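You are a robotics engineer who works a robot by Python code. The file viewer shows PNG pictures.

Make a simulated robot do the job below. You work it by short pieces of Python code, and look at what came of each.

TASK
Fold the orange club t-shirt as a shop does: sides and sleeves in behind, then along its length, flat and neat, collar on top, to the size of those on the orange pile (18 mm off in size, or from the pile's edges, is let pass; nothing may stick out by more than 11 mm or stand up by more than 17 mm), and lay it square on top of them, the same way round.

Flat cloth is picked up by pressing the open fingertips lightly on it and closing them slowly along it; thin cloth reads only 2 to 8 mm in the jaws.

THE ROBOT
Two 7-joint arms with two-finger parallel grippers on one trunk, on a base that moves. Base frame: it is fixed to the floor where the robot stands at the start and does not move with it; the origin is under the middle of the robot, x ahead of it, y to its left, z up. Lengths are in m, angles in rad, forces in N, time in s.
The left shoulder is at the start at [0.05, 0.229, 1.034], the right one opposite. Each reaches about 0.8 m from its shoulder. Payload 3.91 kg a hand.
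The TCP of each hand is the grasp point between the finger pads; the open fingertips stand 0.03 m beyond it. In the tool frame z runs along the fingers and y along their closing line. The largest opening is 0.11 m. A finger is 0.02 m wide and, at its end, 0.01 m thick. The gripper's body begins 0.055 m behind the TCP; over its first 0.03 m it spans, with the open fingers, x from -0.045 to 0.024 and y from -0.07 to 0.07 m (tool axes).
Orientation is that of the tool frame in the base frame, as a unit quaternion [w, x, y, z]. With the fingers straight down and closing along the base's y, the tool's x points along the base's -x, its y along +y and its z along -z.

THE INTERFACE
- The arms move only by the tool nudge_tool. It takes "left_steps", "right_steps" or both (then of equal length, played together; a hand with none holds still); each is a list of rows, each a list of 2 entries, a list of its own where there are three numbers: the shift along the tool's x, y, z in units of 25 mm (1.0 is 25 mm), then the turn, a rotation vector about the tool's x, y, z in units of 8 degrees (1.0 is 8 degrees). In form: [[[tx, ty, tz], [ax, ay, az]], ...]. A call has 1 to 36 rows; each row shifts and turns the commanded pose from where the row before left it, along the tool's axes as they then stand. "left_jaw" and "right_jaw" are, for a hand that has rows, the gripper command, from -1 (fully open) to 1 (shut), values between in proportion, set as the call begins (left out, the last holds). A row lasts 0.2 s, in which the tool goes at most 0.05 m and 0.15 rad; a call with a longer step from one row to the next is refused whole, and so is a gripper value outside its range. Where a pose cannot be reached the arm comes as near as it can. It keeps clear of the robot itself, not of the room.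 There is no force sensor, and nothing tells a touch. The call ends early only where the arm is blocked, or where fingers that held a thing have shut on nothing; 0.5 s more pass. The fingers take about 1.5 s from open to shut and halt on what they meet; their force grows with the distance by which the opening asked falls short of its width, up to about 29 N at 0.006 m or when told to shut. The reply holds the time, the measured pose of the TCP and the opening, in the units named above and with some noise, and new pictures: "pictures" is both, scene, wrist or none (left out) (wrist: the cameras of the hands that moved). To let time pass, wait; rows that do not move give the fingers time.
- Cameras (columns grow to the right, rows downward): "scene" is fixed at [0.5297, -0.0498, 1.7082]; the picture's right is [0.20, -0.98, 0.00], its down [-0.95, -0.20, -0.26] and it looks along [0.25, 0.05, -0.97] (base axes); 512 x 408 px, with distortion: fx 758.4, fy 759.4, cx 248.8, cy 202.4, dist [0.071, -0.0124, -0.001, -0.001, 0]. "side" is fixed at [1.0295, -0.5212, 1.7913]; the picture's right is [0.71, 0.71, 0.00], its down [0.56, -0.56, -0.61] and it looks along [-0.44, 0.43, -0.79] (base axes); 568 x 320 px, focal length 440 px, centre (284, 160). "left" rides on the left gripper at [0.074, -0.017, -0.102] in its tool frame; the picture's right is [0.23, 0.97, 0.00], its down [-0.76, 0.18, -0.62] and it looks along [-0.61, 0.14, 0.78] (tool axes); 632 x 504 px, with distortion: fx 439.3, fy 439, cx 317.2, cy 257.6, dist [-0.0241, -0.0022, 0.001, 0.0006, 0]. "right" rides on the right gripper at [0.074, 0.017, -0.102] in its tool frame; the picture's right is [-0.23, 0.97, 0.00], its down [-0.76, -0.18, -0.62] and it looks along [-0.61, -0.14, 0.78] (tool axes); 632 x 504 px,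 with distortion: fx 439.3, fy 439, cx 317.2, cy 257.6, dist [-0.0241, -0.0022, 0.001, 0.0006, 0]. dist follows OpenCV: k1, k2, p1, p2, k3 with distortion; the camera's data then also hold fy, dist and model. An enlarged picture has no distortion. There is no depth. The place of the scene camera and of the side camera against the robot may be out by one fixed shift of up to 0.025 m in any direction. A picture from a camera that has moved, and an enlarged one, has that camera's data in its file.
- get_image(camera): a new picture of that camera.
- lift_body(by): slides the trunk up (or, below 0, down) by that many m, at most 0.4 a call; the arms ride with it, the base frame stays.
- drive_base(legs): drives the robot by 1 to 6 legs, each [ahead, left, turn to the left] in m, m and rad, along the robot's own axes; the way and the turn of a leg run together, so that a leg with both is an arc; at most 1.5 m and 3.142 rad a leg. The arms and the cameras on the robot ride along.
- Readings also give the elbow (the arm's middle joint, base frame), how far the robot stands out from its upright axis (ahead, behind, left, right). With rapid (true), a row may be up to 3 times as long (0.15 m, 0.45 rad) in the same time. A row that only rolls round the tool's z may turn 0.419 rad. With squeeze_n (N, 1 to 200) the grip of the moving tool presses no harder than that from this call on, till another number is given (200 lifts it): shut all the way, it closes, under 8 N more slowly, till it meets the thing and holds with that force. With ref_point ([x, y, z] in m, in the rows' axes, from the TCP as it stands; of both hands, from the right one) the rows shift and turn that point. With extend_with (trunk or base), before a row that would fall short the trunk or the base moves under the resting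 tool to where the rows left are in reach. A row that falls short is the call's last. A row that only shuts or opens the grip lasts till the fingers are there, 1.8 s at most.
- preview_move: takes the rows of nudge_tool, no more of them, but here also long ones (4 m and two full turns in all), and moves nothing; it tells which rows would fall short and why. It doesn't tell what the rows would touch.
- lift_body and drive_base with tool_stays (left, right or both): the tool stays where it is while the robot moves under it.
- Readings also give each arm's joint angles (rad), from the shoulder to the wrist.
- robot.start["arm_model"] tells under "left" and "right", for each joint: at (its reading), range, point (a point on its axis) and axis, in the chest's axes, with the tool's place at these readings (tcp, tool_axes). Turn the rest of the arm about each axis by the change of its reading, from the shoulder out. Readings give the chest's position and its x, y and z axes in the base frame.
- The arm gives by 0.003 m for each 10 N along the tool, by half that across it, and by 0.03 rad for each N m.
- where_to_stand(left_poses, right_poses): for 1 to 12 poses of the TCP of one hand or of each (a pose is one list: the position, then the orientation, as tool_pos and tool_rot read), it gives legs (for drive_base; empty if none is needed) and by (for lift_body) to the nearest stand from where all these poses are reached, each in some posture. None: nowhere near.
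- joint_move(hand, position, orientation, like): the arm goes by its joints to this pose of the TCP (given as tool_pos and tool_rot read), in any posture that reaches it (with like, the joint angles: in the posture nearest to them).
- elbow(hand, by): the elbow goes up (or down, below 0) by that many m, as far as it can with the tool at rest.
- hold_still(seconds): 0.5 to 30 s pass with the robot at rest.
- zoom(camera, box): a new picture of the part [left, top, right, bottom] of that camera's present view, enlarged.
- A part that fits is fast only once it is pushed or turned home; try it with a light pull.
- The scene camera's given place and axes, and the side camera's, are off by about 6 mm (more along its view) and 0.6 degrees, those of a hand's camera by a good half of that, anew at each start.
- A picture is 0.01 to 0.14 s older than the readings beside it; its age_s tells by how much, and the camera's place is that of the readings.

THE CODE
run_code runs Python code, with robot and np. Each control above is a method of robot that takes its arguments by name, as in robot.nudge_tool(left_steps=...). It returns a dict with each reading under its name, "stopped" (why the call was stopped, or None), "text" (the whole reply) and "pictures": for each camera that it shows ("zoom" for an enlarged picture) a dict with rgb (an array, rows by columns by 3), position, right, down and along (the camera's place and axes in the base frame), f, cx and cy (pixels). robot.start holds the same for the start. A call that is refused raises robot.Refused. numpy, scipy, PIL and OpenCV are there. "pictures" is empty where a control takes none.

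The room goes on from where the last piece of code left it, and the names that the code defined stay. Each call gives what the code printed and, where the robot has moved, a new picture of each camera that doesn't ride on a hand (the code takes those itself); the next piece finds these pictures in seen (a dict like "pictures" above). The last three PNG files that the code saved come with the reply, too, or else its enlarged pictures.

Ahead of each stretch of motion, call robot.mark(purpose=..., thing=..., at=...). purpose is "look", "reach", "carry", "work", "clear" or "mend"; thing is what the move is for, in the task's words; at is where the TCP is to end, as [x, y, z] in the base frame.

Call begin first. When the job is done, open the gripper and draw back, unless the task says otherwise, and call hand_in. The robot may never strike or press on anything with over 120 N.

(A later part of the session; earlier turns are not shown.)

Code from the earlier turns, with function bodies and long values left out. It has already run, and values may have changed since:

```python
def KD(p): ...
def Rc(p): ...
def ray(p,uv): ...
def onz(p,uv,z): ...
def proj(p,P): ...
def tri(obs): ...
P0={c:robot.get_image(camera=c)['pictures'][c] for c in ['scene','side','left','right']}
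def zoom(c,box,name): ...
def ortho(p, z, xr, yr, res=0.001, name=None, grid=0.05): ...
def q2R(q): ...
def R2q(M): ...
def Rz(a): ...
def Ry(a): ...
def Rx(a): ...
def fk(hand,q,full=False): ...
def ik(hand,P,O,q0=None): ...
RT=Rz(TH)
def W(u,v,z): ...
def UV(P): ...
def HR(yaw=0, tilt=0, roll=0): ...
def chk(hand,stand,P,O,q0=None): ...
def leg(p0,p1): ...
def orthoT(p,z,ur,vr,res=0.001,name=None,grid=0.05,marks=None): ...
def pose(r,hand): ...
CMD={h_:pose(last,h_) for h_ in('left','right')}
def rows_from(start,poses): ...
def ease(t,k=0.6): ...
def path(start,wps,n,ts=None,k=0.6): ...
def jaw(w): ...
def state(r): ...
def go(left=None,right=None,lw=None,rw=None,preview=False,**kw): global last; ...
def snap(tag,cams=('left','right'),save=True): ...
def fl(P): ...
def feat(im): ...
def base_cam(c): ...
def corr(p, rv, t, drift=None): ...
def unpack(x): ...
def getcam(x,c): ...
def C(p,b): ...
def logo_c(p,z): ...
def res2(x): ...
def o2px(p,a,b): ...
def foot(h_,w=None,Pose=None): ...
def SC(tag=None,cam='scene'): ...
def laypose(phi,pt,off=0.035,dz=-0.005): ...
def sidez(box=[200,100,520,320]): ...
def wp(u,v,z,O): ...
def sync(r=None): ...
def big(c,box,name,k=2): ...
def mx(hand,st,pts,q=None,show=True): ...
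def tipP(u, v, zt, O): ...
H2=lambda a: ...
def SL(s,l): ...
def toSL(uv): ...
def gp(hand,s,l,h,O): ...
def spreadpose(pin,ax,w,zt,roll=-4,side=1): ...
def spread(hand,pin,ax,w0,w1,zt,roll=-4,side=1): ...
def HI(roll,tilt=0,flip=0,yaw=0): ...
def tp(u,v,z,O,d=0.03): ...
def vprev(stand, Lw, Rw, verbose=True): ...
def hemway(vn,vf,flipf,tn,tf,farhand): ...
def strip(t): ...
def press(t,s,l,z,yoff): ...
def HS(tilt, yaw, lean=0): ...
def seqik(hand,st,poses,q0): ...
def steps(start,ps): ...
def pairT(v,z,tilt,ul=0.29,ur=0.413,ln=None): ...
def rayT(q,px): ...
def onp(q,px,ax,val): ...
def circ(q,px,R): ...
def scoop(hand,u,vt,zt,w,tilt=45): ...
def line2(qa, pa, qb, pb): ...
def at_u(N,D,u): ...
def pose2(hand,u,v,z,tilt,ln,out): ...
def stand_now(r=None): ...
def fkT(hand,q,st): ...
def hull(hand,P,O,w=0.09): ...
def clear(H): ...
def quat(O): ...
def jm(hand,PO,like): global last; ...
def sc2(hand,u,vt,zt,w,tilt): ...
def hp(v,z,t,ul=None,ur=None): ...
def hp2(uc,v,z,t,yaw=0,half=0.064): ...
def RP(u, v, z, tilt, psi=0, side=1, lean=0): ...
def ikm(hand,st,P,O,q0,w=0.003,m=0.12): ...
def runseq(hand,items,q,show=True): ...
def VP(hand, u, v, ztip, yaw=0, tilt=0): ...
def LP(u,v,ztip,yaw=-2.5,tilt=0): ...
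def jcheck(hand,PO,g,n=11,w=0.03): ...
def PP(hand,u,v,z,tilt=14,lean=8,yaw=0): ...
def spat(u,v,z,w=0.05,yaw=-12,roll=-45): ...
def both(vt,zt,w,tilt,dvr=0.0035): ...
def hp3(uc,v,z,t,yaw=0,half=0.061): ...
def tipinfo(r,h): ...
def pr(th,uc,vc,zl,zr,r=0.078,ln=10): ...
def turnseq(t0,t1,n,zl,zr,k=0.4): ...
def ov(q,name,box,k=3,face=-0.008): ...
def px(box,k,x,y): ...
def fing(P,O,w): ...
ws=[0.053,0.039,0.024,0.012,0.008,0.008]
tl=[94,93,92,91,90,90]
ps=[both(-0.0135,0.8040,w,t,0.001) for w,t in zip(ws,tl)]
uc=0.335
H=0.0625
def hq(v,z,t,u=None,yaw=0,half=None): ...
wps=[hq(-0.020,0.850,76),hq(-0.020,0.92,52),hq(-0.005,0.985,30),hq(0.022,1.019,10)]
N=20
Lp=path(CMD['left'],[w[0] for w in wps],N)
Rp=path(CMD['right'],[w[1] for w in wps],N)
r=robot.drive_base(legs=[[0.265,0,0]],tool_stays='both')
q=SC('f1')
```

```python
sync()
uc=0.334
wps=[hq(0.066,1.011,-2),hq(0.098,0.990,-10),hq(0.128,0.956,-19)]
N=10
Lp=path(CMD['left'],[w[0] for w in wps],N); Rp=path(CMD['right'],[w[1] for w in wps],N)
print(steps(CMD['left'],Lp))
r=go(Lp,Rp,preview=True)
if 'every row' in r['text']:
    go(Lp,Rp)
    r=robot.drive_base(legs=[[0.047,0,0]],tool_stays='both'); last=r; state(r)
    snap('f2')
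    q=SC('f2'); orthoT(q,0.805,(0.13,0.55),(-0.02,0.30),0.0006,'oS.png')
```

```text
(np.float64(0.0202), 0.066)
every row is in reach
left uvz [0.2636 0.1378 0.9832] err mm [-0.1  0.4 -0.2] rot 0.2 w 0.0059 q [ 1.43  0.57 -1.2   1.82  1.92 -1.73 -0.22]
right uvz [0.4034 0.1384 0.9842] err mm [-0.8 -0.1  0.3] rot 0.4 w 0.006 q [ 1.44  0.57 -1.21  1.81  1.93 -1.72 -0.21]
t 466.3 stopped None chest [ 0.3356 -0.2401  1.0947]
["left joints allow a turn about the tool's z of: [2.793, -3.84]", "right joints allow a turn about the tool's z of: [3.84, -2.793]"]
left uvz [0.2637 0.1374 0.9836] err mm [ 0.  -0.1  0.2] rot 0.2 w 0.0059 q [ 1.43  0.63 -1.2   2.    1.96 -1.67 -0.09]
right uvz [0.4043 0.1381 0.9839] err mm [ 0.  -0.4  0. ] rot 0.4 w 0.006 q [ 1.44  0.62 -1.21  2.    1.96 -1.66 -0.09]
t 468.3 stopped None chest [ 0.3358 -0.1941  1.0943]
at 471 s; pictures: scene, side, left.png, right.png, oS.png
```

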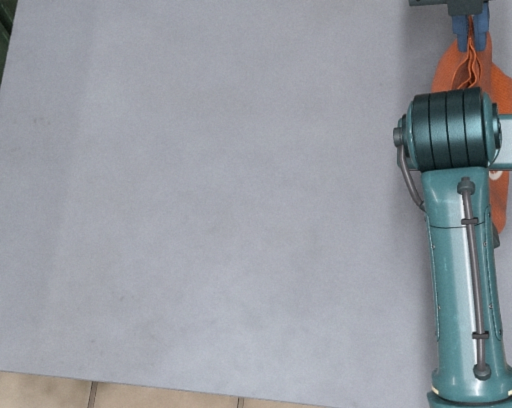

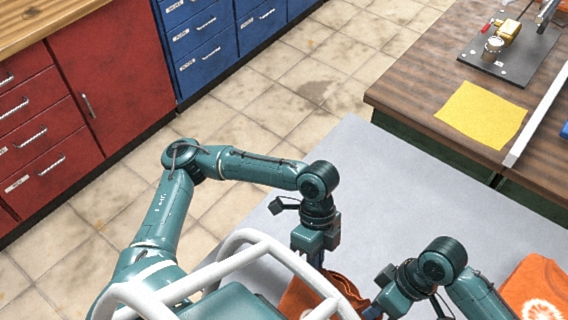

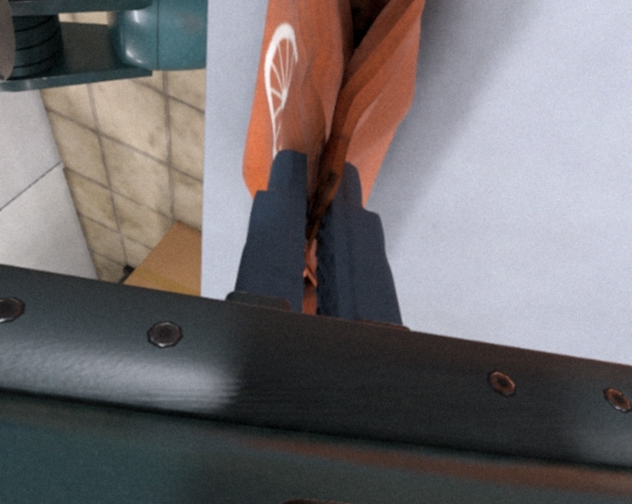

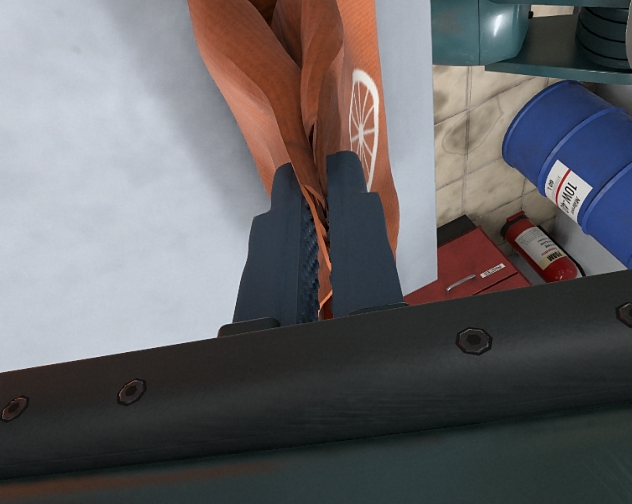

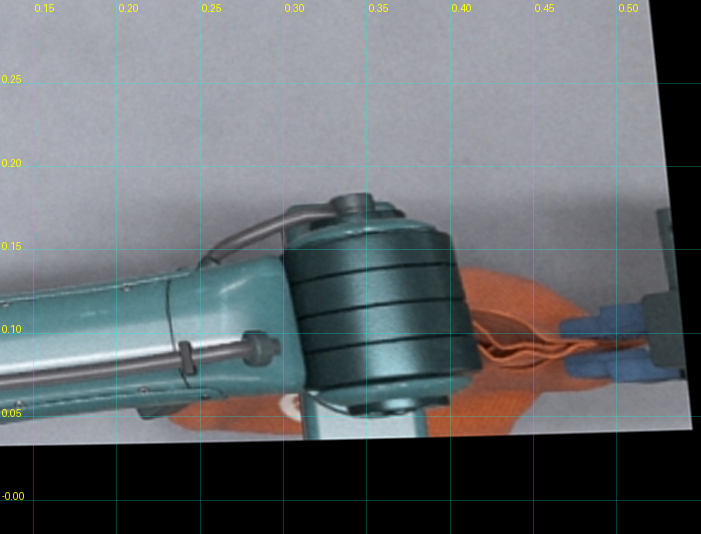

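```python
qL=C(P0['leftf2'],'left'); qR=C(P0['rightf2'],'right')
print(onp(qL,(243,170),2,0.812).round(3),onp(qL,(268,5),2,0.812).round(3),onp(qR,(399,215),2,0.812).round(3),onp(qR,(376,5),2,0.812).round(3))
print('table edge',onp(qL,(203,170),2,0.80).round(3),onp(qR,(435,150),2,0.80).round(3))
print('belly',onp(qL,(413,100),2,0.82).round(3),onp(qR,(195,30),2,0.82).round(3))
```

```text
[0.431 0.04  0.812] [0.294 0.043 0.812] [0.174 0.039 0.812] [0.371 0.037 0.812]
table edge [ 0.466 -0.004  0.8  ] [ 0.221 -0.009  0.8  ]
belly [0.307 0.146 0.82 ] [0.403 0.143 0.82 ]
at 471 s; pictures: none, as the robot has not moved
```

```python
sync()
wps=[hq(0.168,0.926,-30),hq(0.208,0.885,-43),hq(0.233,0.853,-51),hq(0.241,0.838,-53)]
N=13
Lp=path(CMD['left'],[w[0] for w in wps],N); Rp=path(CMD['right'],[w[1] for w in wps],N)
print(steps(CMD['left'],Lp), hull('left',*Lp[-1],0.02)[:,2].min().round(3))
rel=[hq(0.262,0.843,-51),hq(0.280,0.848,-48),hq(0.285,0.885,-30)]
r=go(Lp+[w[0] for w in rel],Rp+[w[1] for w in rel],preview=True)
if 'every row' in r['text']:
    go(Lp,Rp); snap('f3')
    q=SC('f3'); orthoT(q,0.815,(0.13,0.55),(-0.02,0.34),0.0006,'oS.png')
```

```text
(np.float64(0.0181), 0.065) 0.82
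every row is in reach
left uvz [0.2634 0.2636 0.8558] err mm [-0.3 -0.5  0.4] rot 0.2 w 0.0059 q [ 1.31  0.2  -1.49  0.78  2.15 -1.98 -0.74]
right uvz [0.4044 0.2653 0.8567] err mm [0.1 0.1 0.8] rot 0.3 w 0.006 q [ 1.29  0.19 -1.43  0.78  2.1  -2.   -0.73]
t 475.2 stopped None chest [ 0.3358 -0.1939  1.0943]
["left joints allow a turn about the tool's z of: [2.269, -4.014]", "right joints allow a turn about the tool's z of: [4.014, -2.269]"]
at 476 s; pictures: scene, side, left.png, right.png, oS.png
```

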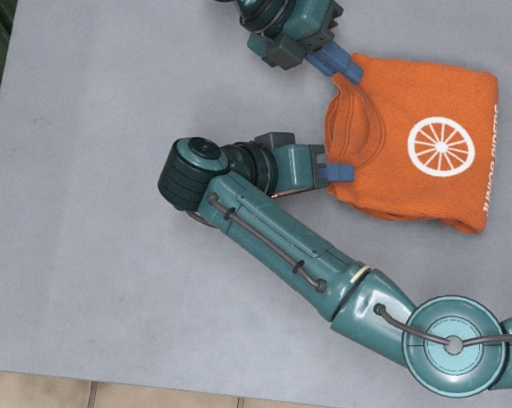

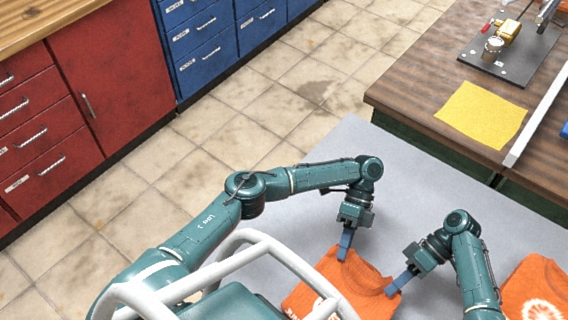

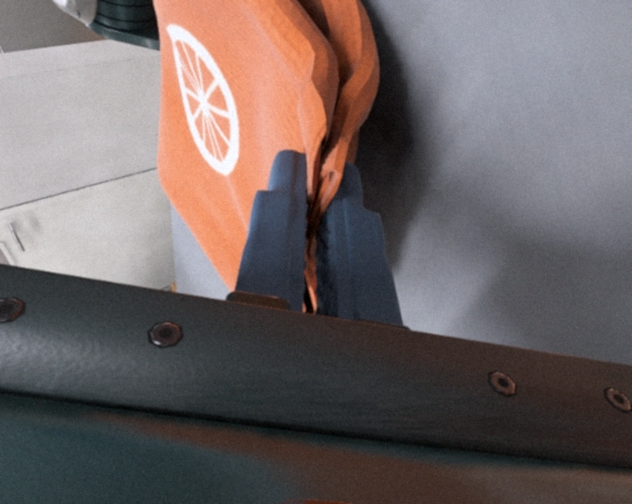

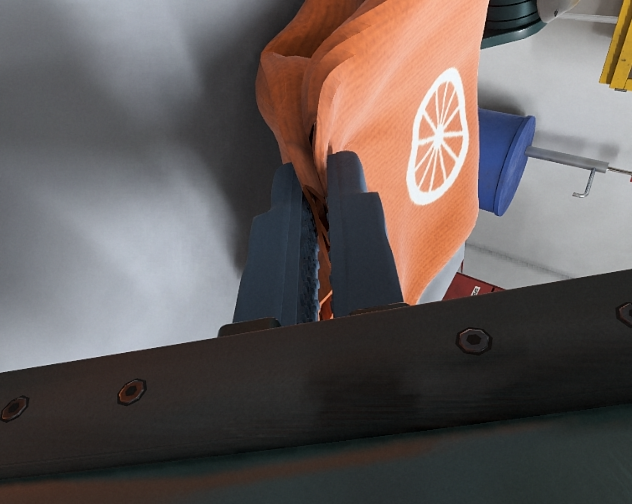

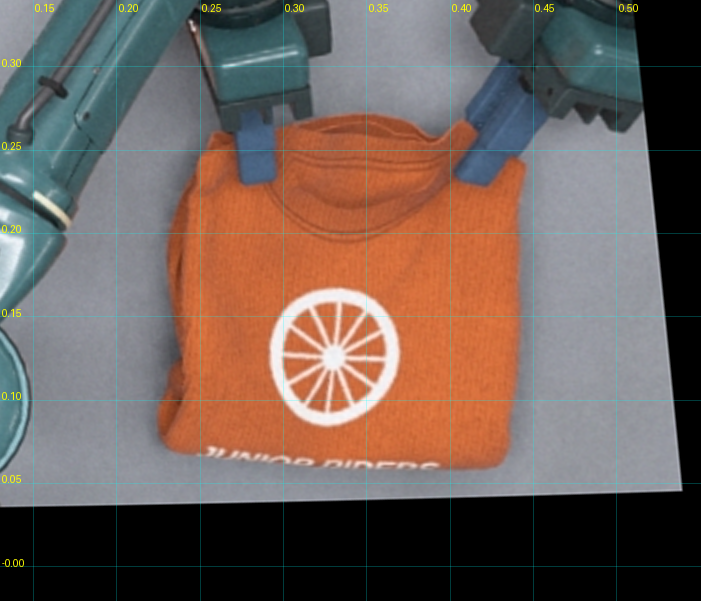

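```python
big('scene',[320,130,512,260],'z1.png',2)
big('side',[260,225,420,320],'z2.png',2)
qL=C(P0['leftf3'],'left'); qR=C(P0['rightf3'],'right'); qS=C(P0['scenef3'],'scene')
print(UV(qL['position']).round(3),UV(qR['position']).round(3))
for p in ((160,180),(160,100),(155,5)): print('L',[onp(qL,p,1,v).round(3) for v in(0.06,0.08)])
for p in ((478,210),(480,100),(487,5)): print('R',[onp(qR,p,1,v).round(3) for v in(0.06,0.08)])
print('logo',tri([(qL,(204,102)),(qR,(438,136)),(qS,(441,147))]))
print(UV(tri([(qL,(204,102)),(qR,(438,136)),(qS,(441,147))])[0]))
```

```text
[0.168 0.32  0.917] [0.502 0.321 0.917]
L [array([0.445, 0.06 , 0.829]), array([0.424, 0.08 , 0.836])]
L [array([0.369, 0.06 , 0.825]), array([0.353, 0.08 , 0.832])]
L [array([0.304, 0.06 , 0.824]), array([0.293, 0.08 , 0.831])]
R [array([0.185, 0.06 , 0.835]), array([0.209, 0.08 , 0.841])]
R [array([0.299, 0.06 , 0.829]), array([0.314, 0.08 , 0.836])]
R [array([0.364, 0.06 , 0.829]), array([0.375, 0.08 , 0.836])]
logo (array([ 0.87528719, -0.22517715,  0.82722308]), [0.0026, 0.0018, 0.0019])
[0.32294009 0.12860244 0.82722308]
at 476 s; pictures: z1.png, z2.png
```

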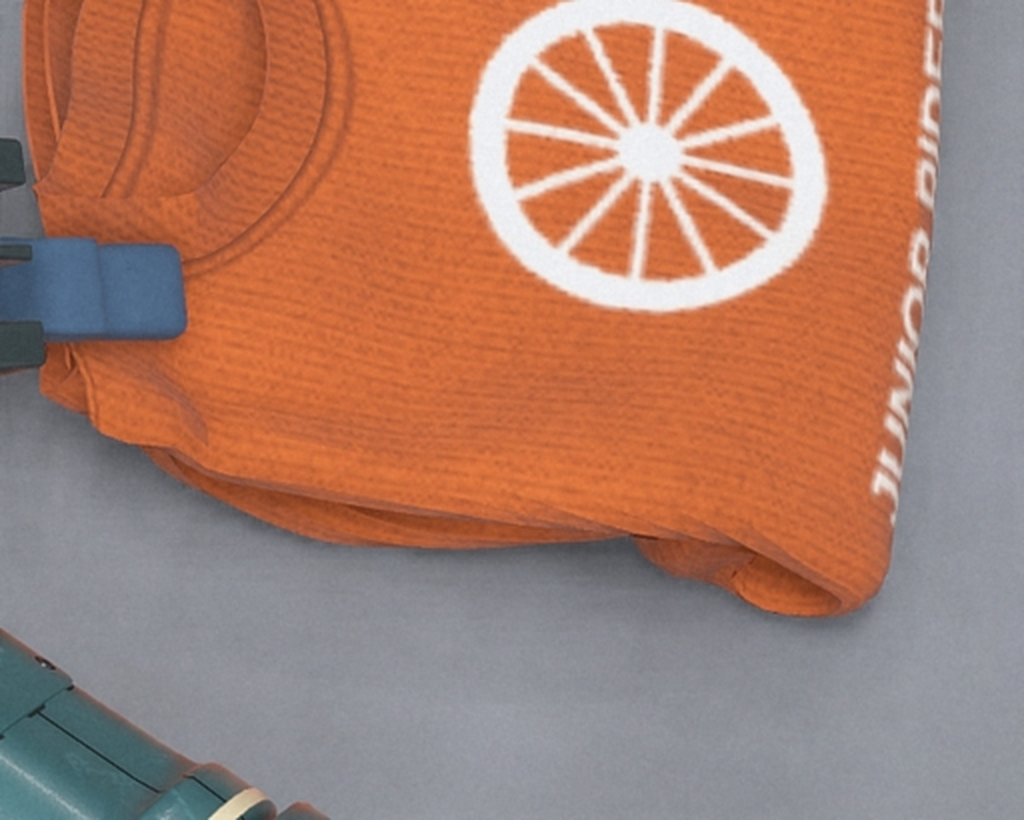

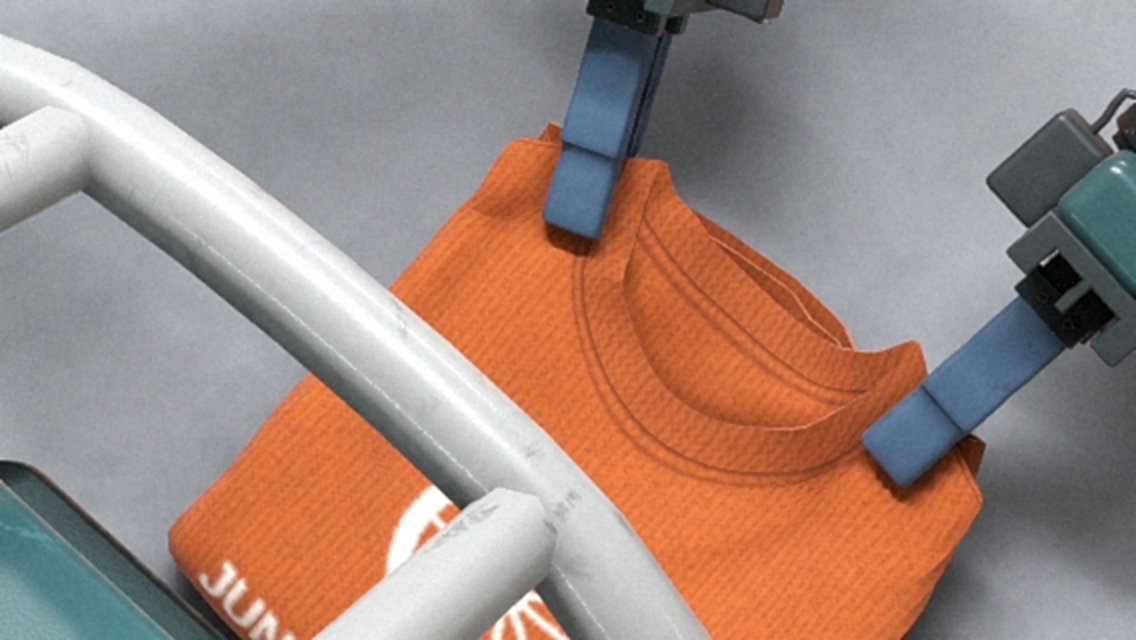

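```python
wps=[hq(0.215,0.895,-40),hq(0.160,0.975,-20),hq(0.115,1.022,-6),hq(0.094,1.036,0)]
N=18
Lp=path(CMD['left'],[w[0] for w in wps],N); Rp=path(CMD['right'],[w[1] for w in wps],N)
print(steps(CMD['left'],Lp))
r=go(Lp,Rp,preview=True)
if 'every row' in r['text']:
    robot.mark(purpose='mend',thing='folded orange t-shirt: hang it to free its tucked-under fold end, and lay it again over the table edge',at=[float(x) for x in hq(0.162,0.838,-53)[0][0]])
    go(Lp,Rp); snap('g0')
    q=SC('g0'); orthoT(q,0.815,(0.13,0.55),(-0.02,0.25),0.0006,'oS.png')
```

```text
(np.float64(0.0208), 0.068)
every row is in reach
left uvz [0.263  0.0932 1.065 ] err mm [-0.7 -0.8  0. ] rot 0.2 w 0.0059 q [ 1.8   0.68 -1.21  2.24  2.02 -1.58  0.09]
right uvz [0.4045 0.0953 1.0655] err mm [0.2 0.3 0. ] rot 0.3 w 0.0059 q [ 1.74  0.65 -1.15  2.23  2.   -1.63  0.11]
t 480.5 stopped None chest [ 0.3358 -0.1938  1.0942]
["left joints allow a turn about the tool's z of: [3.142, -3.665]", "right joints allow a turn about the tool's z of: [3.665, -3.142]"]
at 483 s; pictures: scene, side, left.png, right.png, oS.png
```

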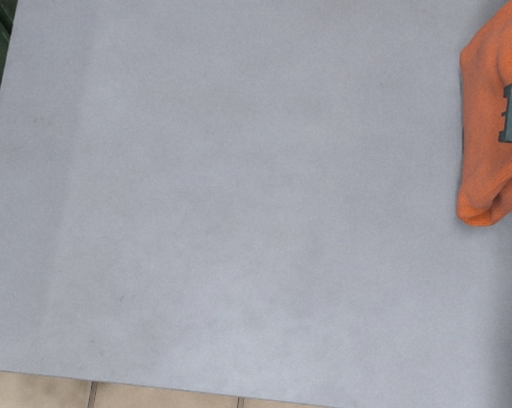

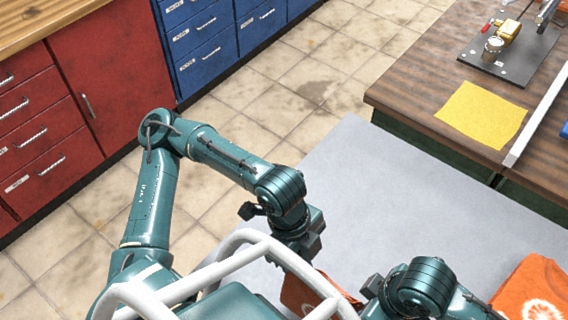

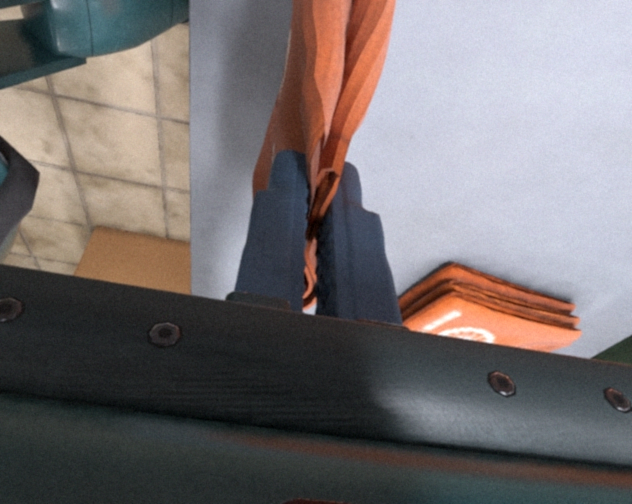

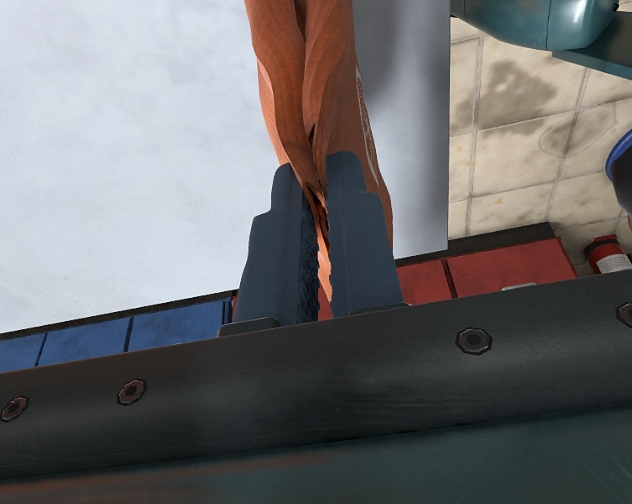

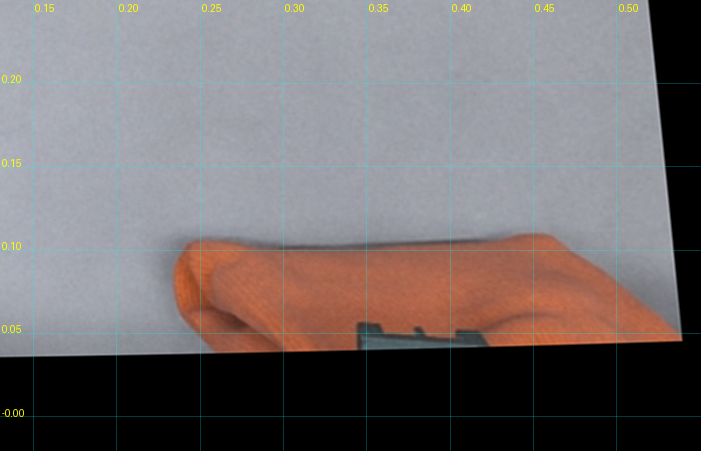

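```python
big('scene',[400,0,512,240],'z1.png',2)
big('side',[260,235,400,320],'z2.png',1)
```

```text
at 483 s; pictures: z1.png, z2.png
```

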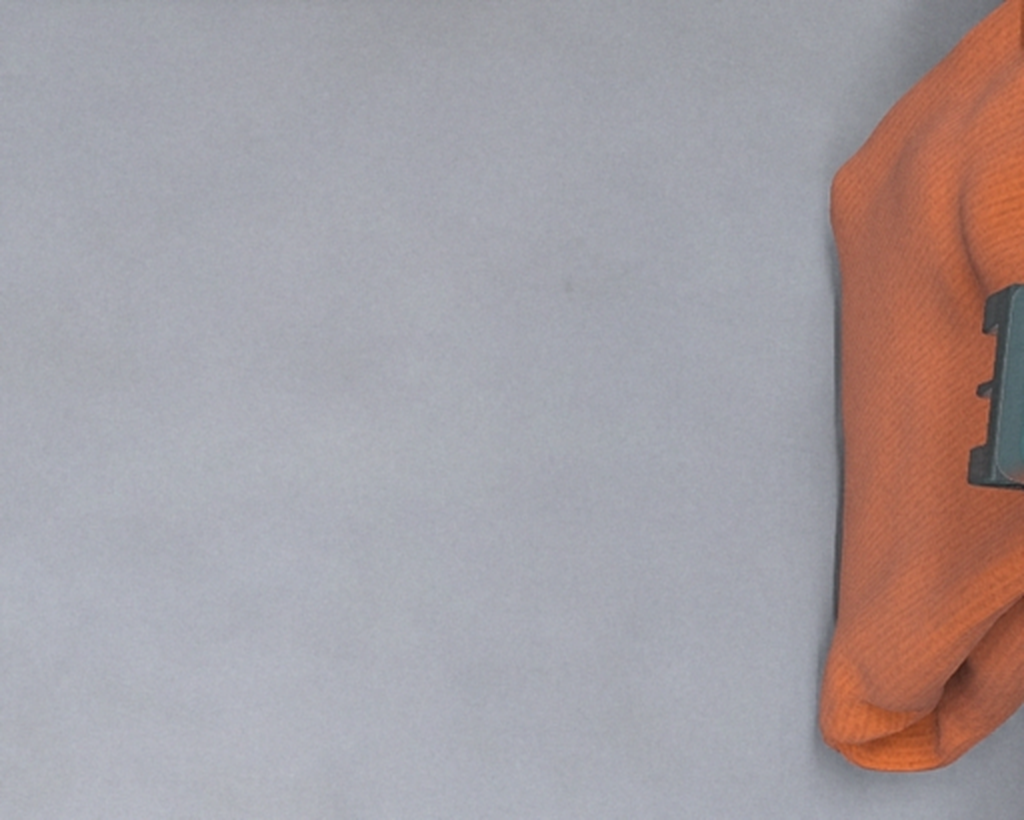

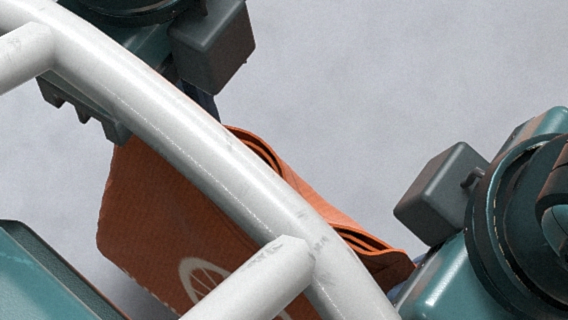

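```python
r=robot.drive_base(legs=[[-0.145,0,0]]); last=r; sync(); state(r)
snap('g1')
qL=C(P0['leftg1'],'left'); qR=C(P0['rightg1'],'right')
print(tipinfo(r,'left'),tipinfo(r,'right'))
```

```text
left uvz [ 0.2629 -0.0538  1.0653] err mm [0. 0. 0.] rot 0.0 w 0.0059 q [ 1.8   0.67 -1.21  2.23  2.02 -1.58  0.09]
right uvz [ 0.4039 -0.0514  1.0652] err mm [0. 0. 0.] rot 0.0 w 0.0059 q [ 1.74  0.65 -1.15  2.23  2.   -1.63  0.11]
t 485.1 stopped None chest [ 0.3361 -0.3406  1.0942]
[ 0.271 -0.054  1.036] yaw90 zt15 w0.006 [ 0.396 -0.052  1.036] yaw-90 zt15 w0.006
at 487 s; pictures: scene, side, left.png, right.png
```

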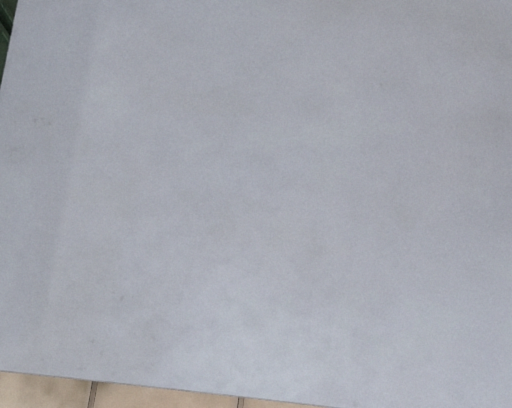

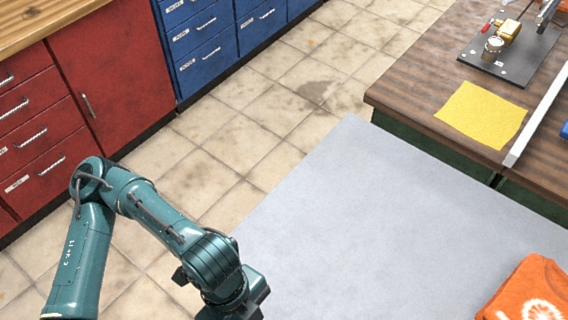

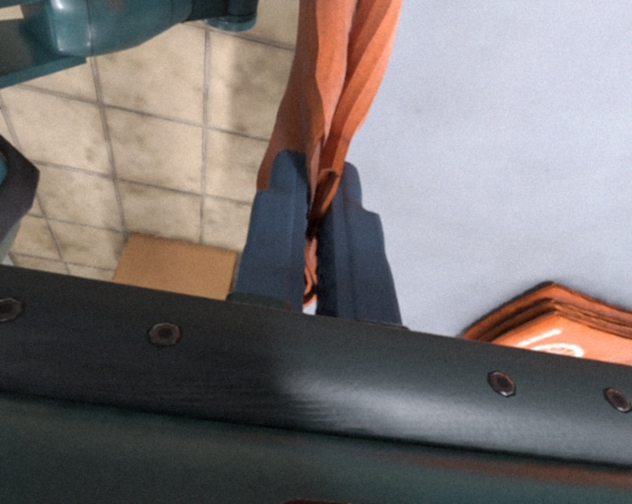

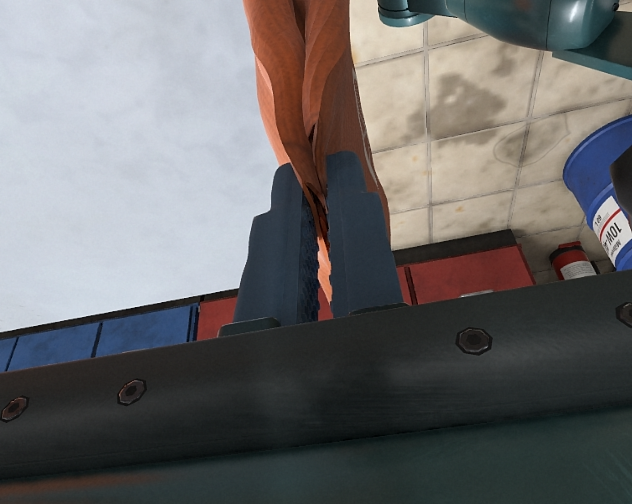

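```python
wps=[hq(-0.053,0.990,-3),hq(-0.045,0.972,-7)]
Lp=path(CMD['left'],[w[0] for w in wps],6); Rp=path(CMD['right'],[w[1] for w in wps],6)
go(Lp,Rp)
r=robot.drive_base(legs=[[0.095,0,0]]); last=r; sync(); state(r); print(tipinfo(r,'left'),tipinfo(r,'right'))
snap('g2')
wps=[hq(0.088,0.930,-22),hq(0.128,0.888,-38),hq(0.155,0.856,-50),hq(0.165,0.838,-54)]
N=14
Lp=path(CMD['left'],[w[0] for w in wps],N); Rp=path(CMD['right'],[w[1] for w in wps],N)
print(steps(CMD['left'],Lp))
rel=[hq(0.19,0.843,-52),hq(0.208,0.848,-49),hq(0.213,0.885,-30)]
r=go(Lp+[w[0] for w in rel],Rp+[w[1] for w in rel],preview=True)
```

```text
left uvz [ 0.264  -0.0422  1.0007] err mm [ 0.3 -0.7 -0.1] rot 0.2 w 0.0059 q [ 1.64  0.69 -1.31  2.22  1.92 -1.52  0.01]
right uvz [ 0.4039 -0.0413  1.001 ] err mm [-0.4 -0.8 -0.3] rot 0.3 w 0.0059 q [ 1.58  0.68 -1.24  2.22  1.89 -1.56  0.04]
t 490.2 stopped None chest [ 0.3361 -0.3413  1.0941]
["left joints allow a turn about the tool's z of: [3.142, -3.84]", "right joints allow a turn about the tool's z of: [3.665, -3.142]"]
left uvz [0.263  0.0547 1.0001] err mm [0. 0. 0.] rot 0.0 w 0.0059 q [ 1.63  0.7  -1.31  2.22  1.92 -1.52  0.01]
right uvz [0.4037 0.0557 1.001 ] err mm [0. 0. 0.] rot 0.0 w 0.0059 q [ 1.58  0.68 -1.24  2.23  1.89 -1.56  0.04]
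t 492.0 stopped None chest [ 0.3352 -0.2442  1.0942]
[0.271 0.051 0.971] yaw90 zt17 w0.006 [0.396 0.052 0.972] yaw-90 zt16 w0.006
(np.float64(0.0187), 0.079)
every row is in reach
at 492 s; pictures: scene, side, left.png, right.png
```

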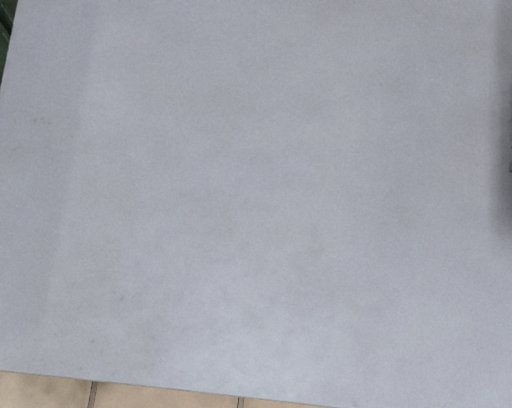

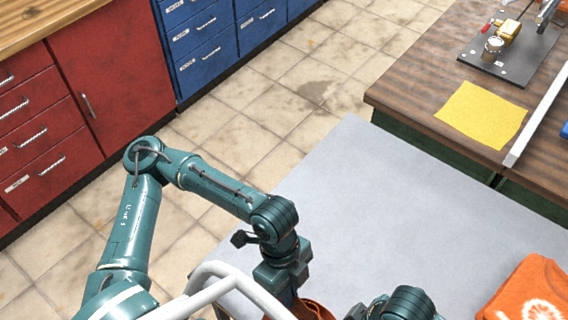

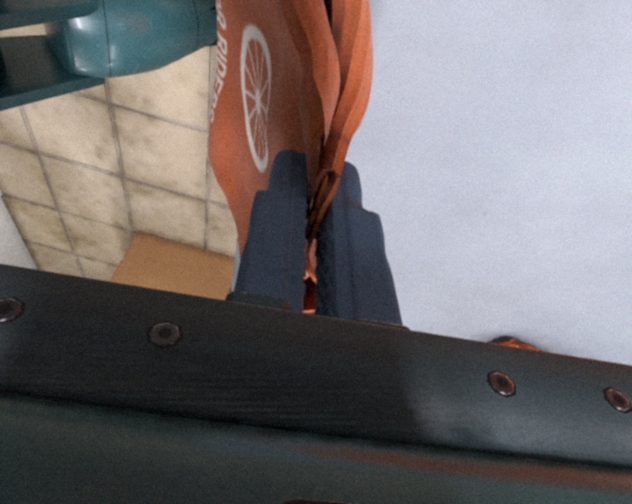

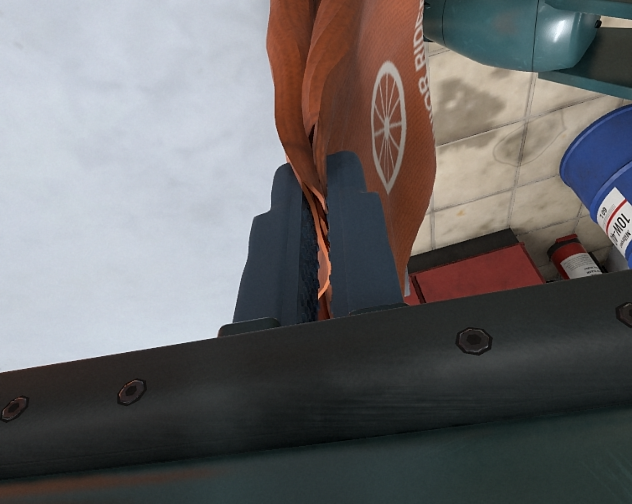

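```python
go(Lp,Rp); snap('g3')
q=SC('g3'); orthoT(q,0.815,(0.13,0.55),(-0.02,0.25),0.0006,'oS.png')
qL=C(P0['leftg3'],'left'); qR=C(P0['rightg3'],'right')
```

```text
left uvz [0.2633 0.1885 0.8552] err mm [-0.4  0.1  0.2] rot 0.3 w 0.0059 q [ 1.29  0.27 -1.48  0.97  2.18 -1.93 -0.65]
right uvz [0.4045 0.1894 0.8553] err mm [ 0.3 -0.  -0.2] rot 0.4 w 0.0059 q [ 1.25  0.28 -1.4   0.98  2.12 -1.95 -0.61]
t 495.6 stopped None chest [ 0.3354 -0.2444  1.0932]
["left joints allow a turn about the tool's z of: [2.269, -3.84]", "right joints allow a turn about the tool's z of: [3.84, -2.269]"]
at 496 s; pictures: scene, side, left.png, right.png, oS.png
```

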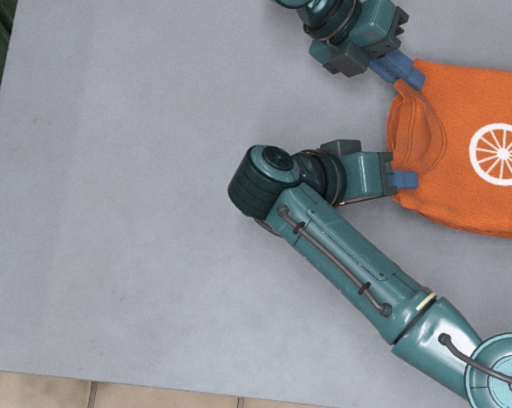

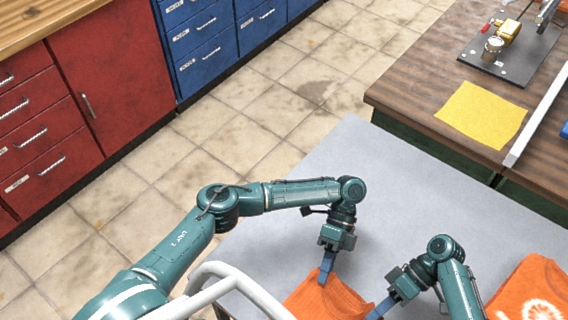

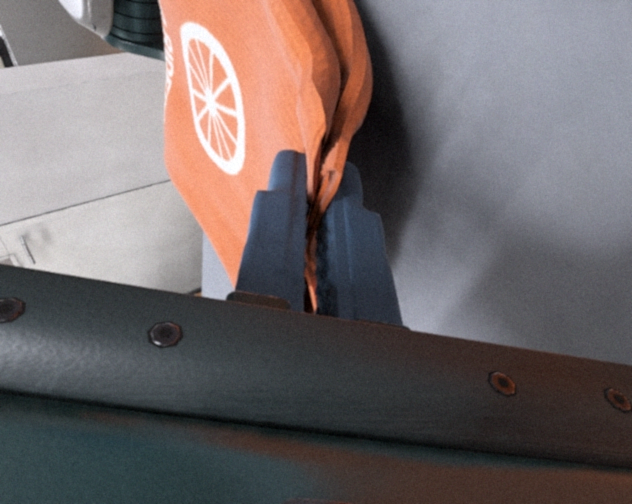

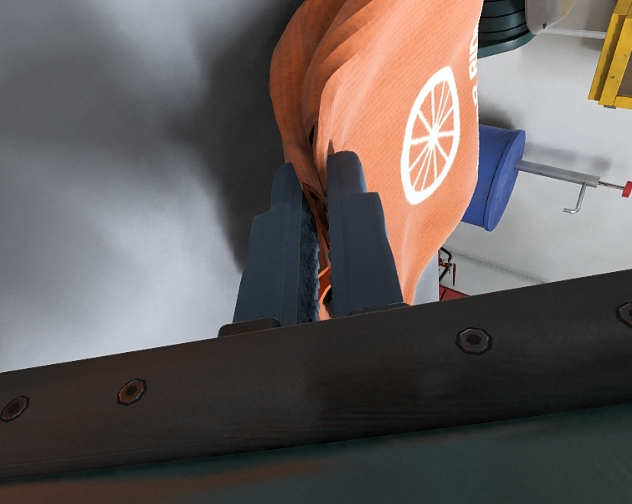

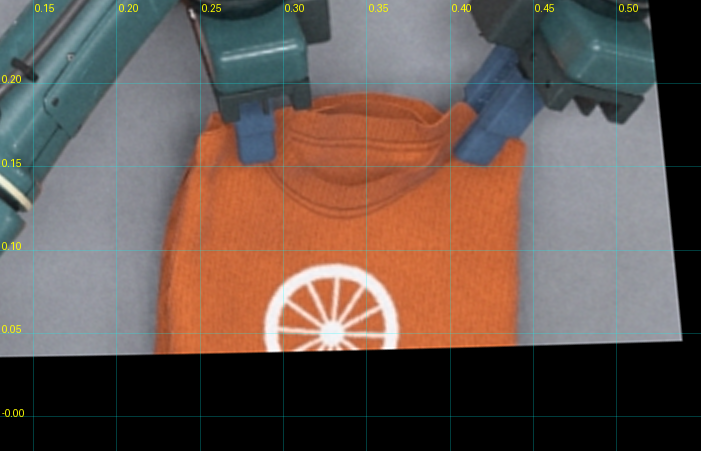

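```python
wps=[hq(0.190,0.842,-52),hq(0.210,0.848,-49),hq(0.216,0.885,-32)]
N=12
Lp=[CMD['left']]*2+path(CMD['left'],[w[0] for w in wps],N,[0.4,0.66,1.0]); Rp=[CMD['right']]*2+path(CMD['right'],[w[1] for w in wps],N,[0.4,0.66,1.0])
print(steps(CMD['left'],Lp))
robot.mark(purpose='clear',thing='collar end of the folded t-shirt',at=[float(x) for x in Lp[-1][0]])
go(Lp,Rp,lw=0.024,rw=0.024); snap('g4')
q=SC('g4'); orthoT(q,0.815,(0.17,0.50),(0.0,0.25),0.0004,'oS.png')
```

```text
(np.float64(0.0113), 0.083)
left uvz [0.2638 0.2318 0.9096] err mm [0.1 0.4 0. ] rot 0.4 w 0.0238 q [ 1.46  0.34 -1.47  1.13  2.03 -1.77 -0.65]
right uvz [0.4042 0.2325 0.9099] err mm [-0.1  0.1 -0.2] rot 0.2 w 0.0239 q [ 1.42  0.35 -1.4   1.14  1.99 -1.79 -0.64]
t 499.3 stopped None chest [ 0.3356 -0.2439  1.0947]
["left joints allow a turn about the tool's z of: [2.269, -4.014]", "right joints allow a turn about the tool's z of: [4.014, -2.443]"]
at 499 s; pictures: scene, side, left.png, right.png, oS.png
```

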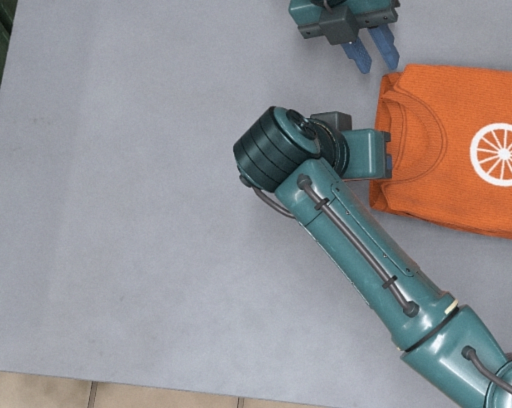

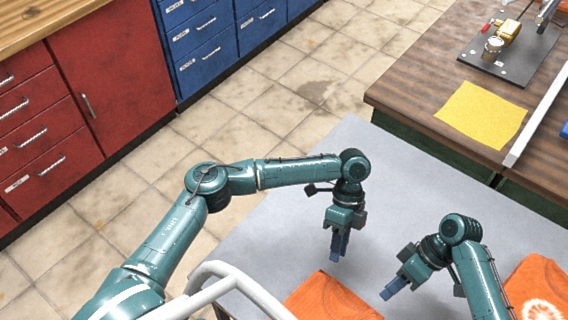

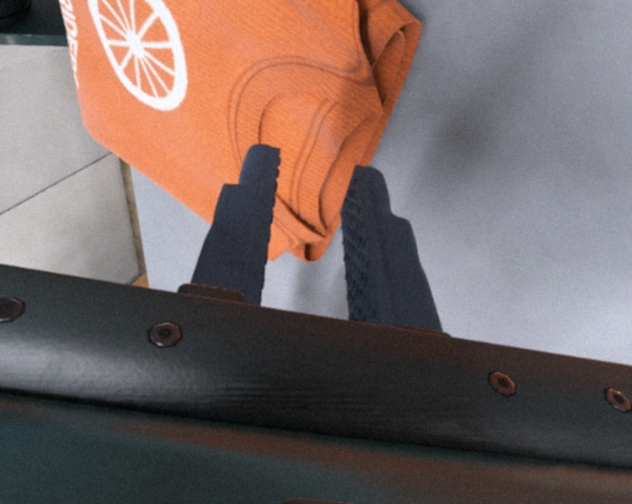

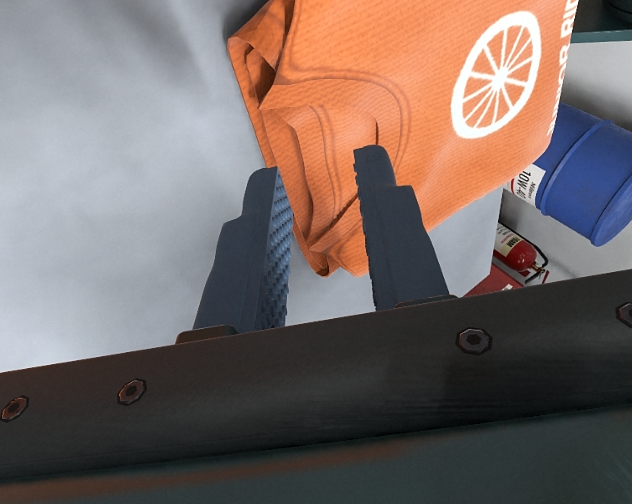

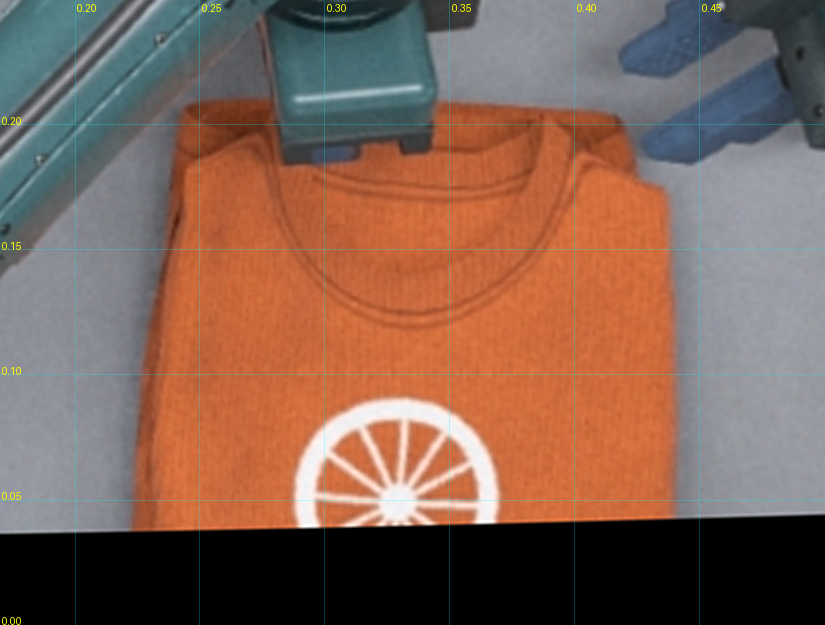

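```python
qL=C(P0['leftg4'],'left'); qR=C(P0['rightg4'],'right'); qS=C(P0['sceneg4'],'scene')
zl_=big('left',[200,0,440,280],'zl.png',1); zr_=big('right',[200,0,440,290],'zr.png',1)
zs_=big('scene',[350,50,512,250],'zs.png',2)
```

```text
at 499 s; pictures: zl.png, zr.png, zs.png
```

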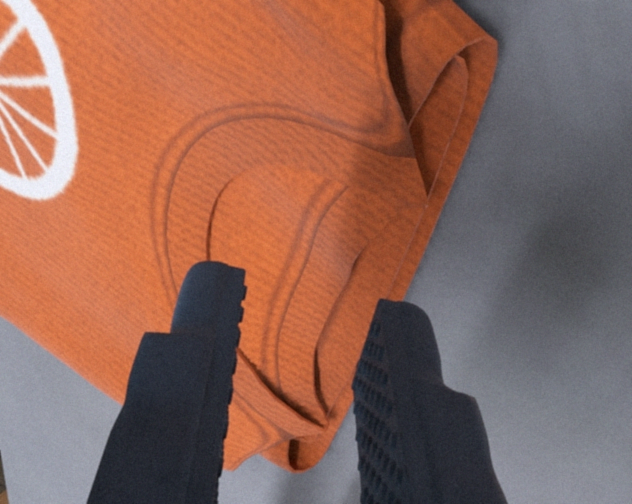

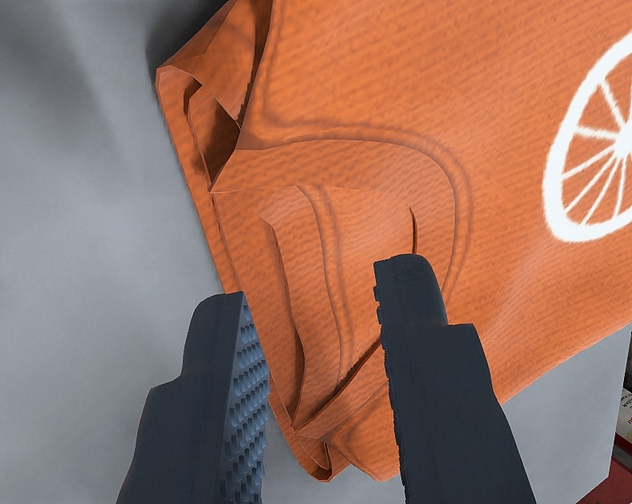

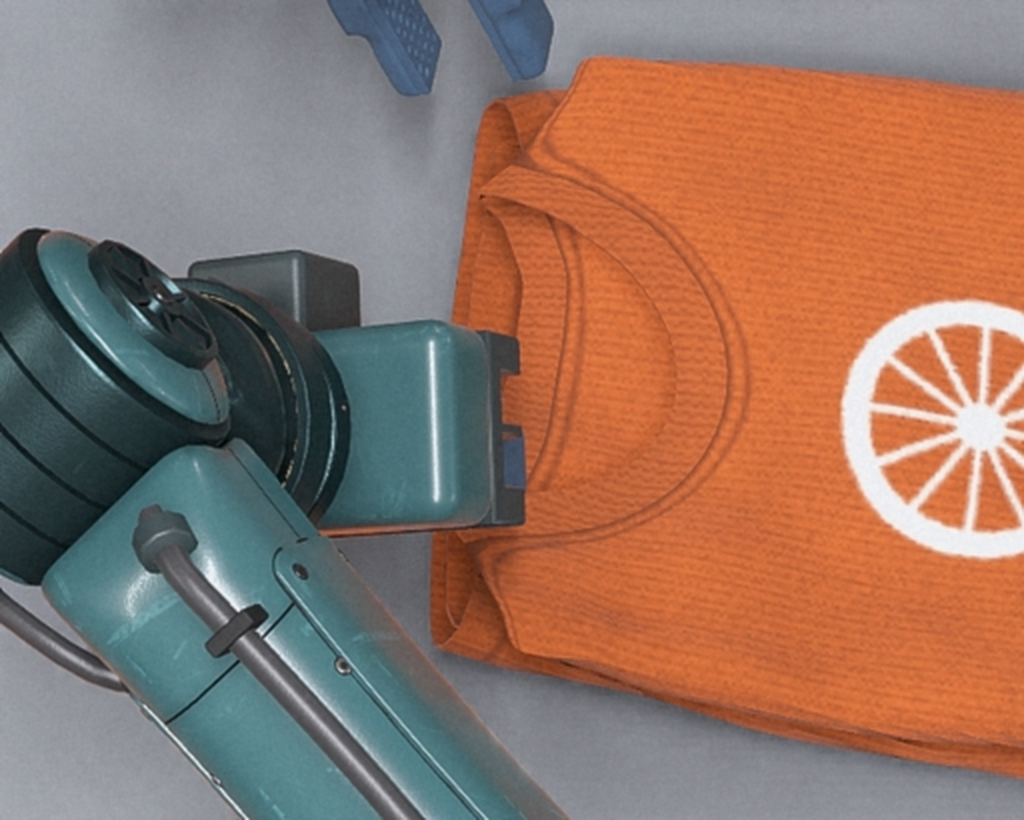

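```python
def T(obs):
    X,e=tri(obs); return UV(X).round(4),e
print('R collar',T([(zl_,(326,430)),(zr_,(210,191)),(zs_,(240,97.5))]))
print('L collar',T([(zl_,(427,203)),(zr_,(298,430)),(zs_,(227.5,267.5))]))
print('R shoulder',T([(zl_,(228,470)),(zs_,(292.5,30))]))
print('L shoulder',T([(zr_,(385,480)),(zs_,(260,325))]))
print('R hem corner',T([(zl_,(303,470)),(zr_,(160,68)),(zs_,(247,50))]))
print('L hem corner',T([(zl_,(495,40)),(zr_,(325,481)),(zs_,(218,323))]))
print('logo',T([(qL,(134,44)),(qR,(500,77)),(zs_,(490,213))]))
print([k for k in P0.keys() if k.startswith('left')])
```

```text
R collar (array([0.3861, 0.2033, 0.8108]), [0.0017, 0.0011, 0.0022])
L collar (array([0.2795, 0.2061, 0.8137]), [0.0029, 0.0003, 0.0032])
R shoulder (array([0.4334, 0.1731, 0.8179]), [0.0009, 0.0009])
L shoulder (array([0.2398, 0.1848, 0.8306]), [0.0001, 0.0001])
R hem corner (array([0.4193, 0.2007, 0.8073]), [0.0021, 0.0026, 0.0028])
L hem corner (array([0.2414, 0.2064, 0.8134]), [0.0029, 0.0027, 0.0016])
logo (array([0.3233, 0.0515, 0.825 ]), [0.002, 0.0014, 0.0015])
['left', 'left1', 'left2', 'left3', 'left4', 'left5', 'left6', 'left7', 'left8', 'left9', 'left10', 'left11', 'left12', 'left13', 'left14', 'left15', 'left16', 'left17', 'left18', 'left19', 'left20', 'left21', 'left22', 'left23', 'left24', 'left27', 'left28', 'left29', 'left30', 'left31', 'left32', 'left33', 'left34', 'left35', 'left36', 'left37', 'left38', 'left39', 'left40', 'left41', 'left42', 'left43', 'left44', 'left45', 'left46', 'left47', 'left50', 'leftn2', 'leftn3', 'leftn4', 'leftn6', 'leftn7', 'leftn8', 'leftn9', 'leftn10', 'leftn11', 'leftn12', 'leftn13', 'leftn14', 'leftn15', 'leftn16', 'leftn17', 'leftn18', 'leftn19', 'leftn20', 'leftn21', 'leftn22', 'leftn23', 'leftn24', 'leftn25', 'leftn26', 'leftn27',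 'leftn28', 'leftn29', 'leftn30', 'leftn31', 'leftn32', 'leftn33', 'leftn34', 'leftn35', 'leftn36', 'leftn37', 'leftn40', 'leftn41', 'leftn42', 'leftn43', 'leftn44', 'leftn45', 'leftn46', 'leftn47', 'leftn48', 'leftn49', 'leftn50', 'leftn51', 'leftn52', 'leftn53', 'leftn54', 'leftn55', 'leftn56', 'leftr0', 'leftr1', 'leftr2', 'leftr3', 'lefts0', 'lefts1', 'lefts2', 'lefts3', 'leftf0', 'leftf1', 'leftf2', 'leftf3', 'leftg0', 'leftg1', 'leftg2', 'leftg3', 'leftg4']
at 499 s; pictures: none, as the robot has not moved
```

```python
A=[VP('left',0.252,0.176,0.862,-4.6,-5),VP('left',0.252,0.172,0.835,-4.6,-3.3),VP('left',0.252,0.172,0.8045,-4.6,-3.3)]
B=[VP('right',0.4115,0.170,0.862,12,-5),VP('right',0.4115,0.166,0.835,12,-3.3),VP('right',0.4115,0.166,0.8075,12,-3.3)]
N=14; ts=[0.5,0.68,1.0]
Lp=path(CMD['left'],A,N,ts); Rp=path(CMD['right'],B,N,ts)
print(steps(CMD['left'],Lp),steps(CMD['right'],Rp)); print(hull('left',*Lp[-1],0.04)[:4].round(3),hull('right',*Rp[-1],0.04)[:4].round(3))
r=go(Lp,Rp,preview=True)
if 'every row' in r['text']:
    robot.mark(purpose='work',thing='folded t-shirt: pat the shoulder and hem corners flat',at=[float(x) for x in Lp[-1][0]])
    go(Lp,Rp,lw=0.04,rw=0.04); snap('g5')
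    q=SC('g5'); orthoT(q,0.815,(0.17,0.50),(0.0,0.25),0.0004,'oS.png')
```

```text
(np.float64(0.0147), 0.106) (np.float64(0.0145), 0.116)
[[0.26  0.141 0.806]
 [0.264 0.201 0.803]
 [0.24  0.143 0.806]
 [0.244 0.203 0.803]] [[0.395 0.193 0.806]
 [0.408 0.135 0.809]
 [0.415 0.197 0.806]
 [0.428 0.139 0.809]]
every row is in reach
left uvz [0.2516 0.1747 0.8352] err mm [-0.5  0.9  0.7] rot 0.2 w 0.0398 q [ 1.47  0.5  -1.66  1.78  1.5  -1.47 -0.37]
right uvz [0.4116 0.168  0.8394] err mm [0.5 0.3 1.9] rot 0.2 w 0.0399 q [ 1.42  0.5  -1.6   1.81  1.47 -1.53 -0.46]
t 502.4 stopped None chest [ 0.3357 -0.2445  1.0942]
["left joints allow a turn about the tool's z of: [2.618, -3.316]", "right joints allow a turn about the tool's z of: [3.491, -2.443]"]
at 503 s; pictures: scene, side, left.png, right.png, oS.png
```

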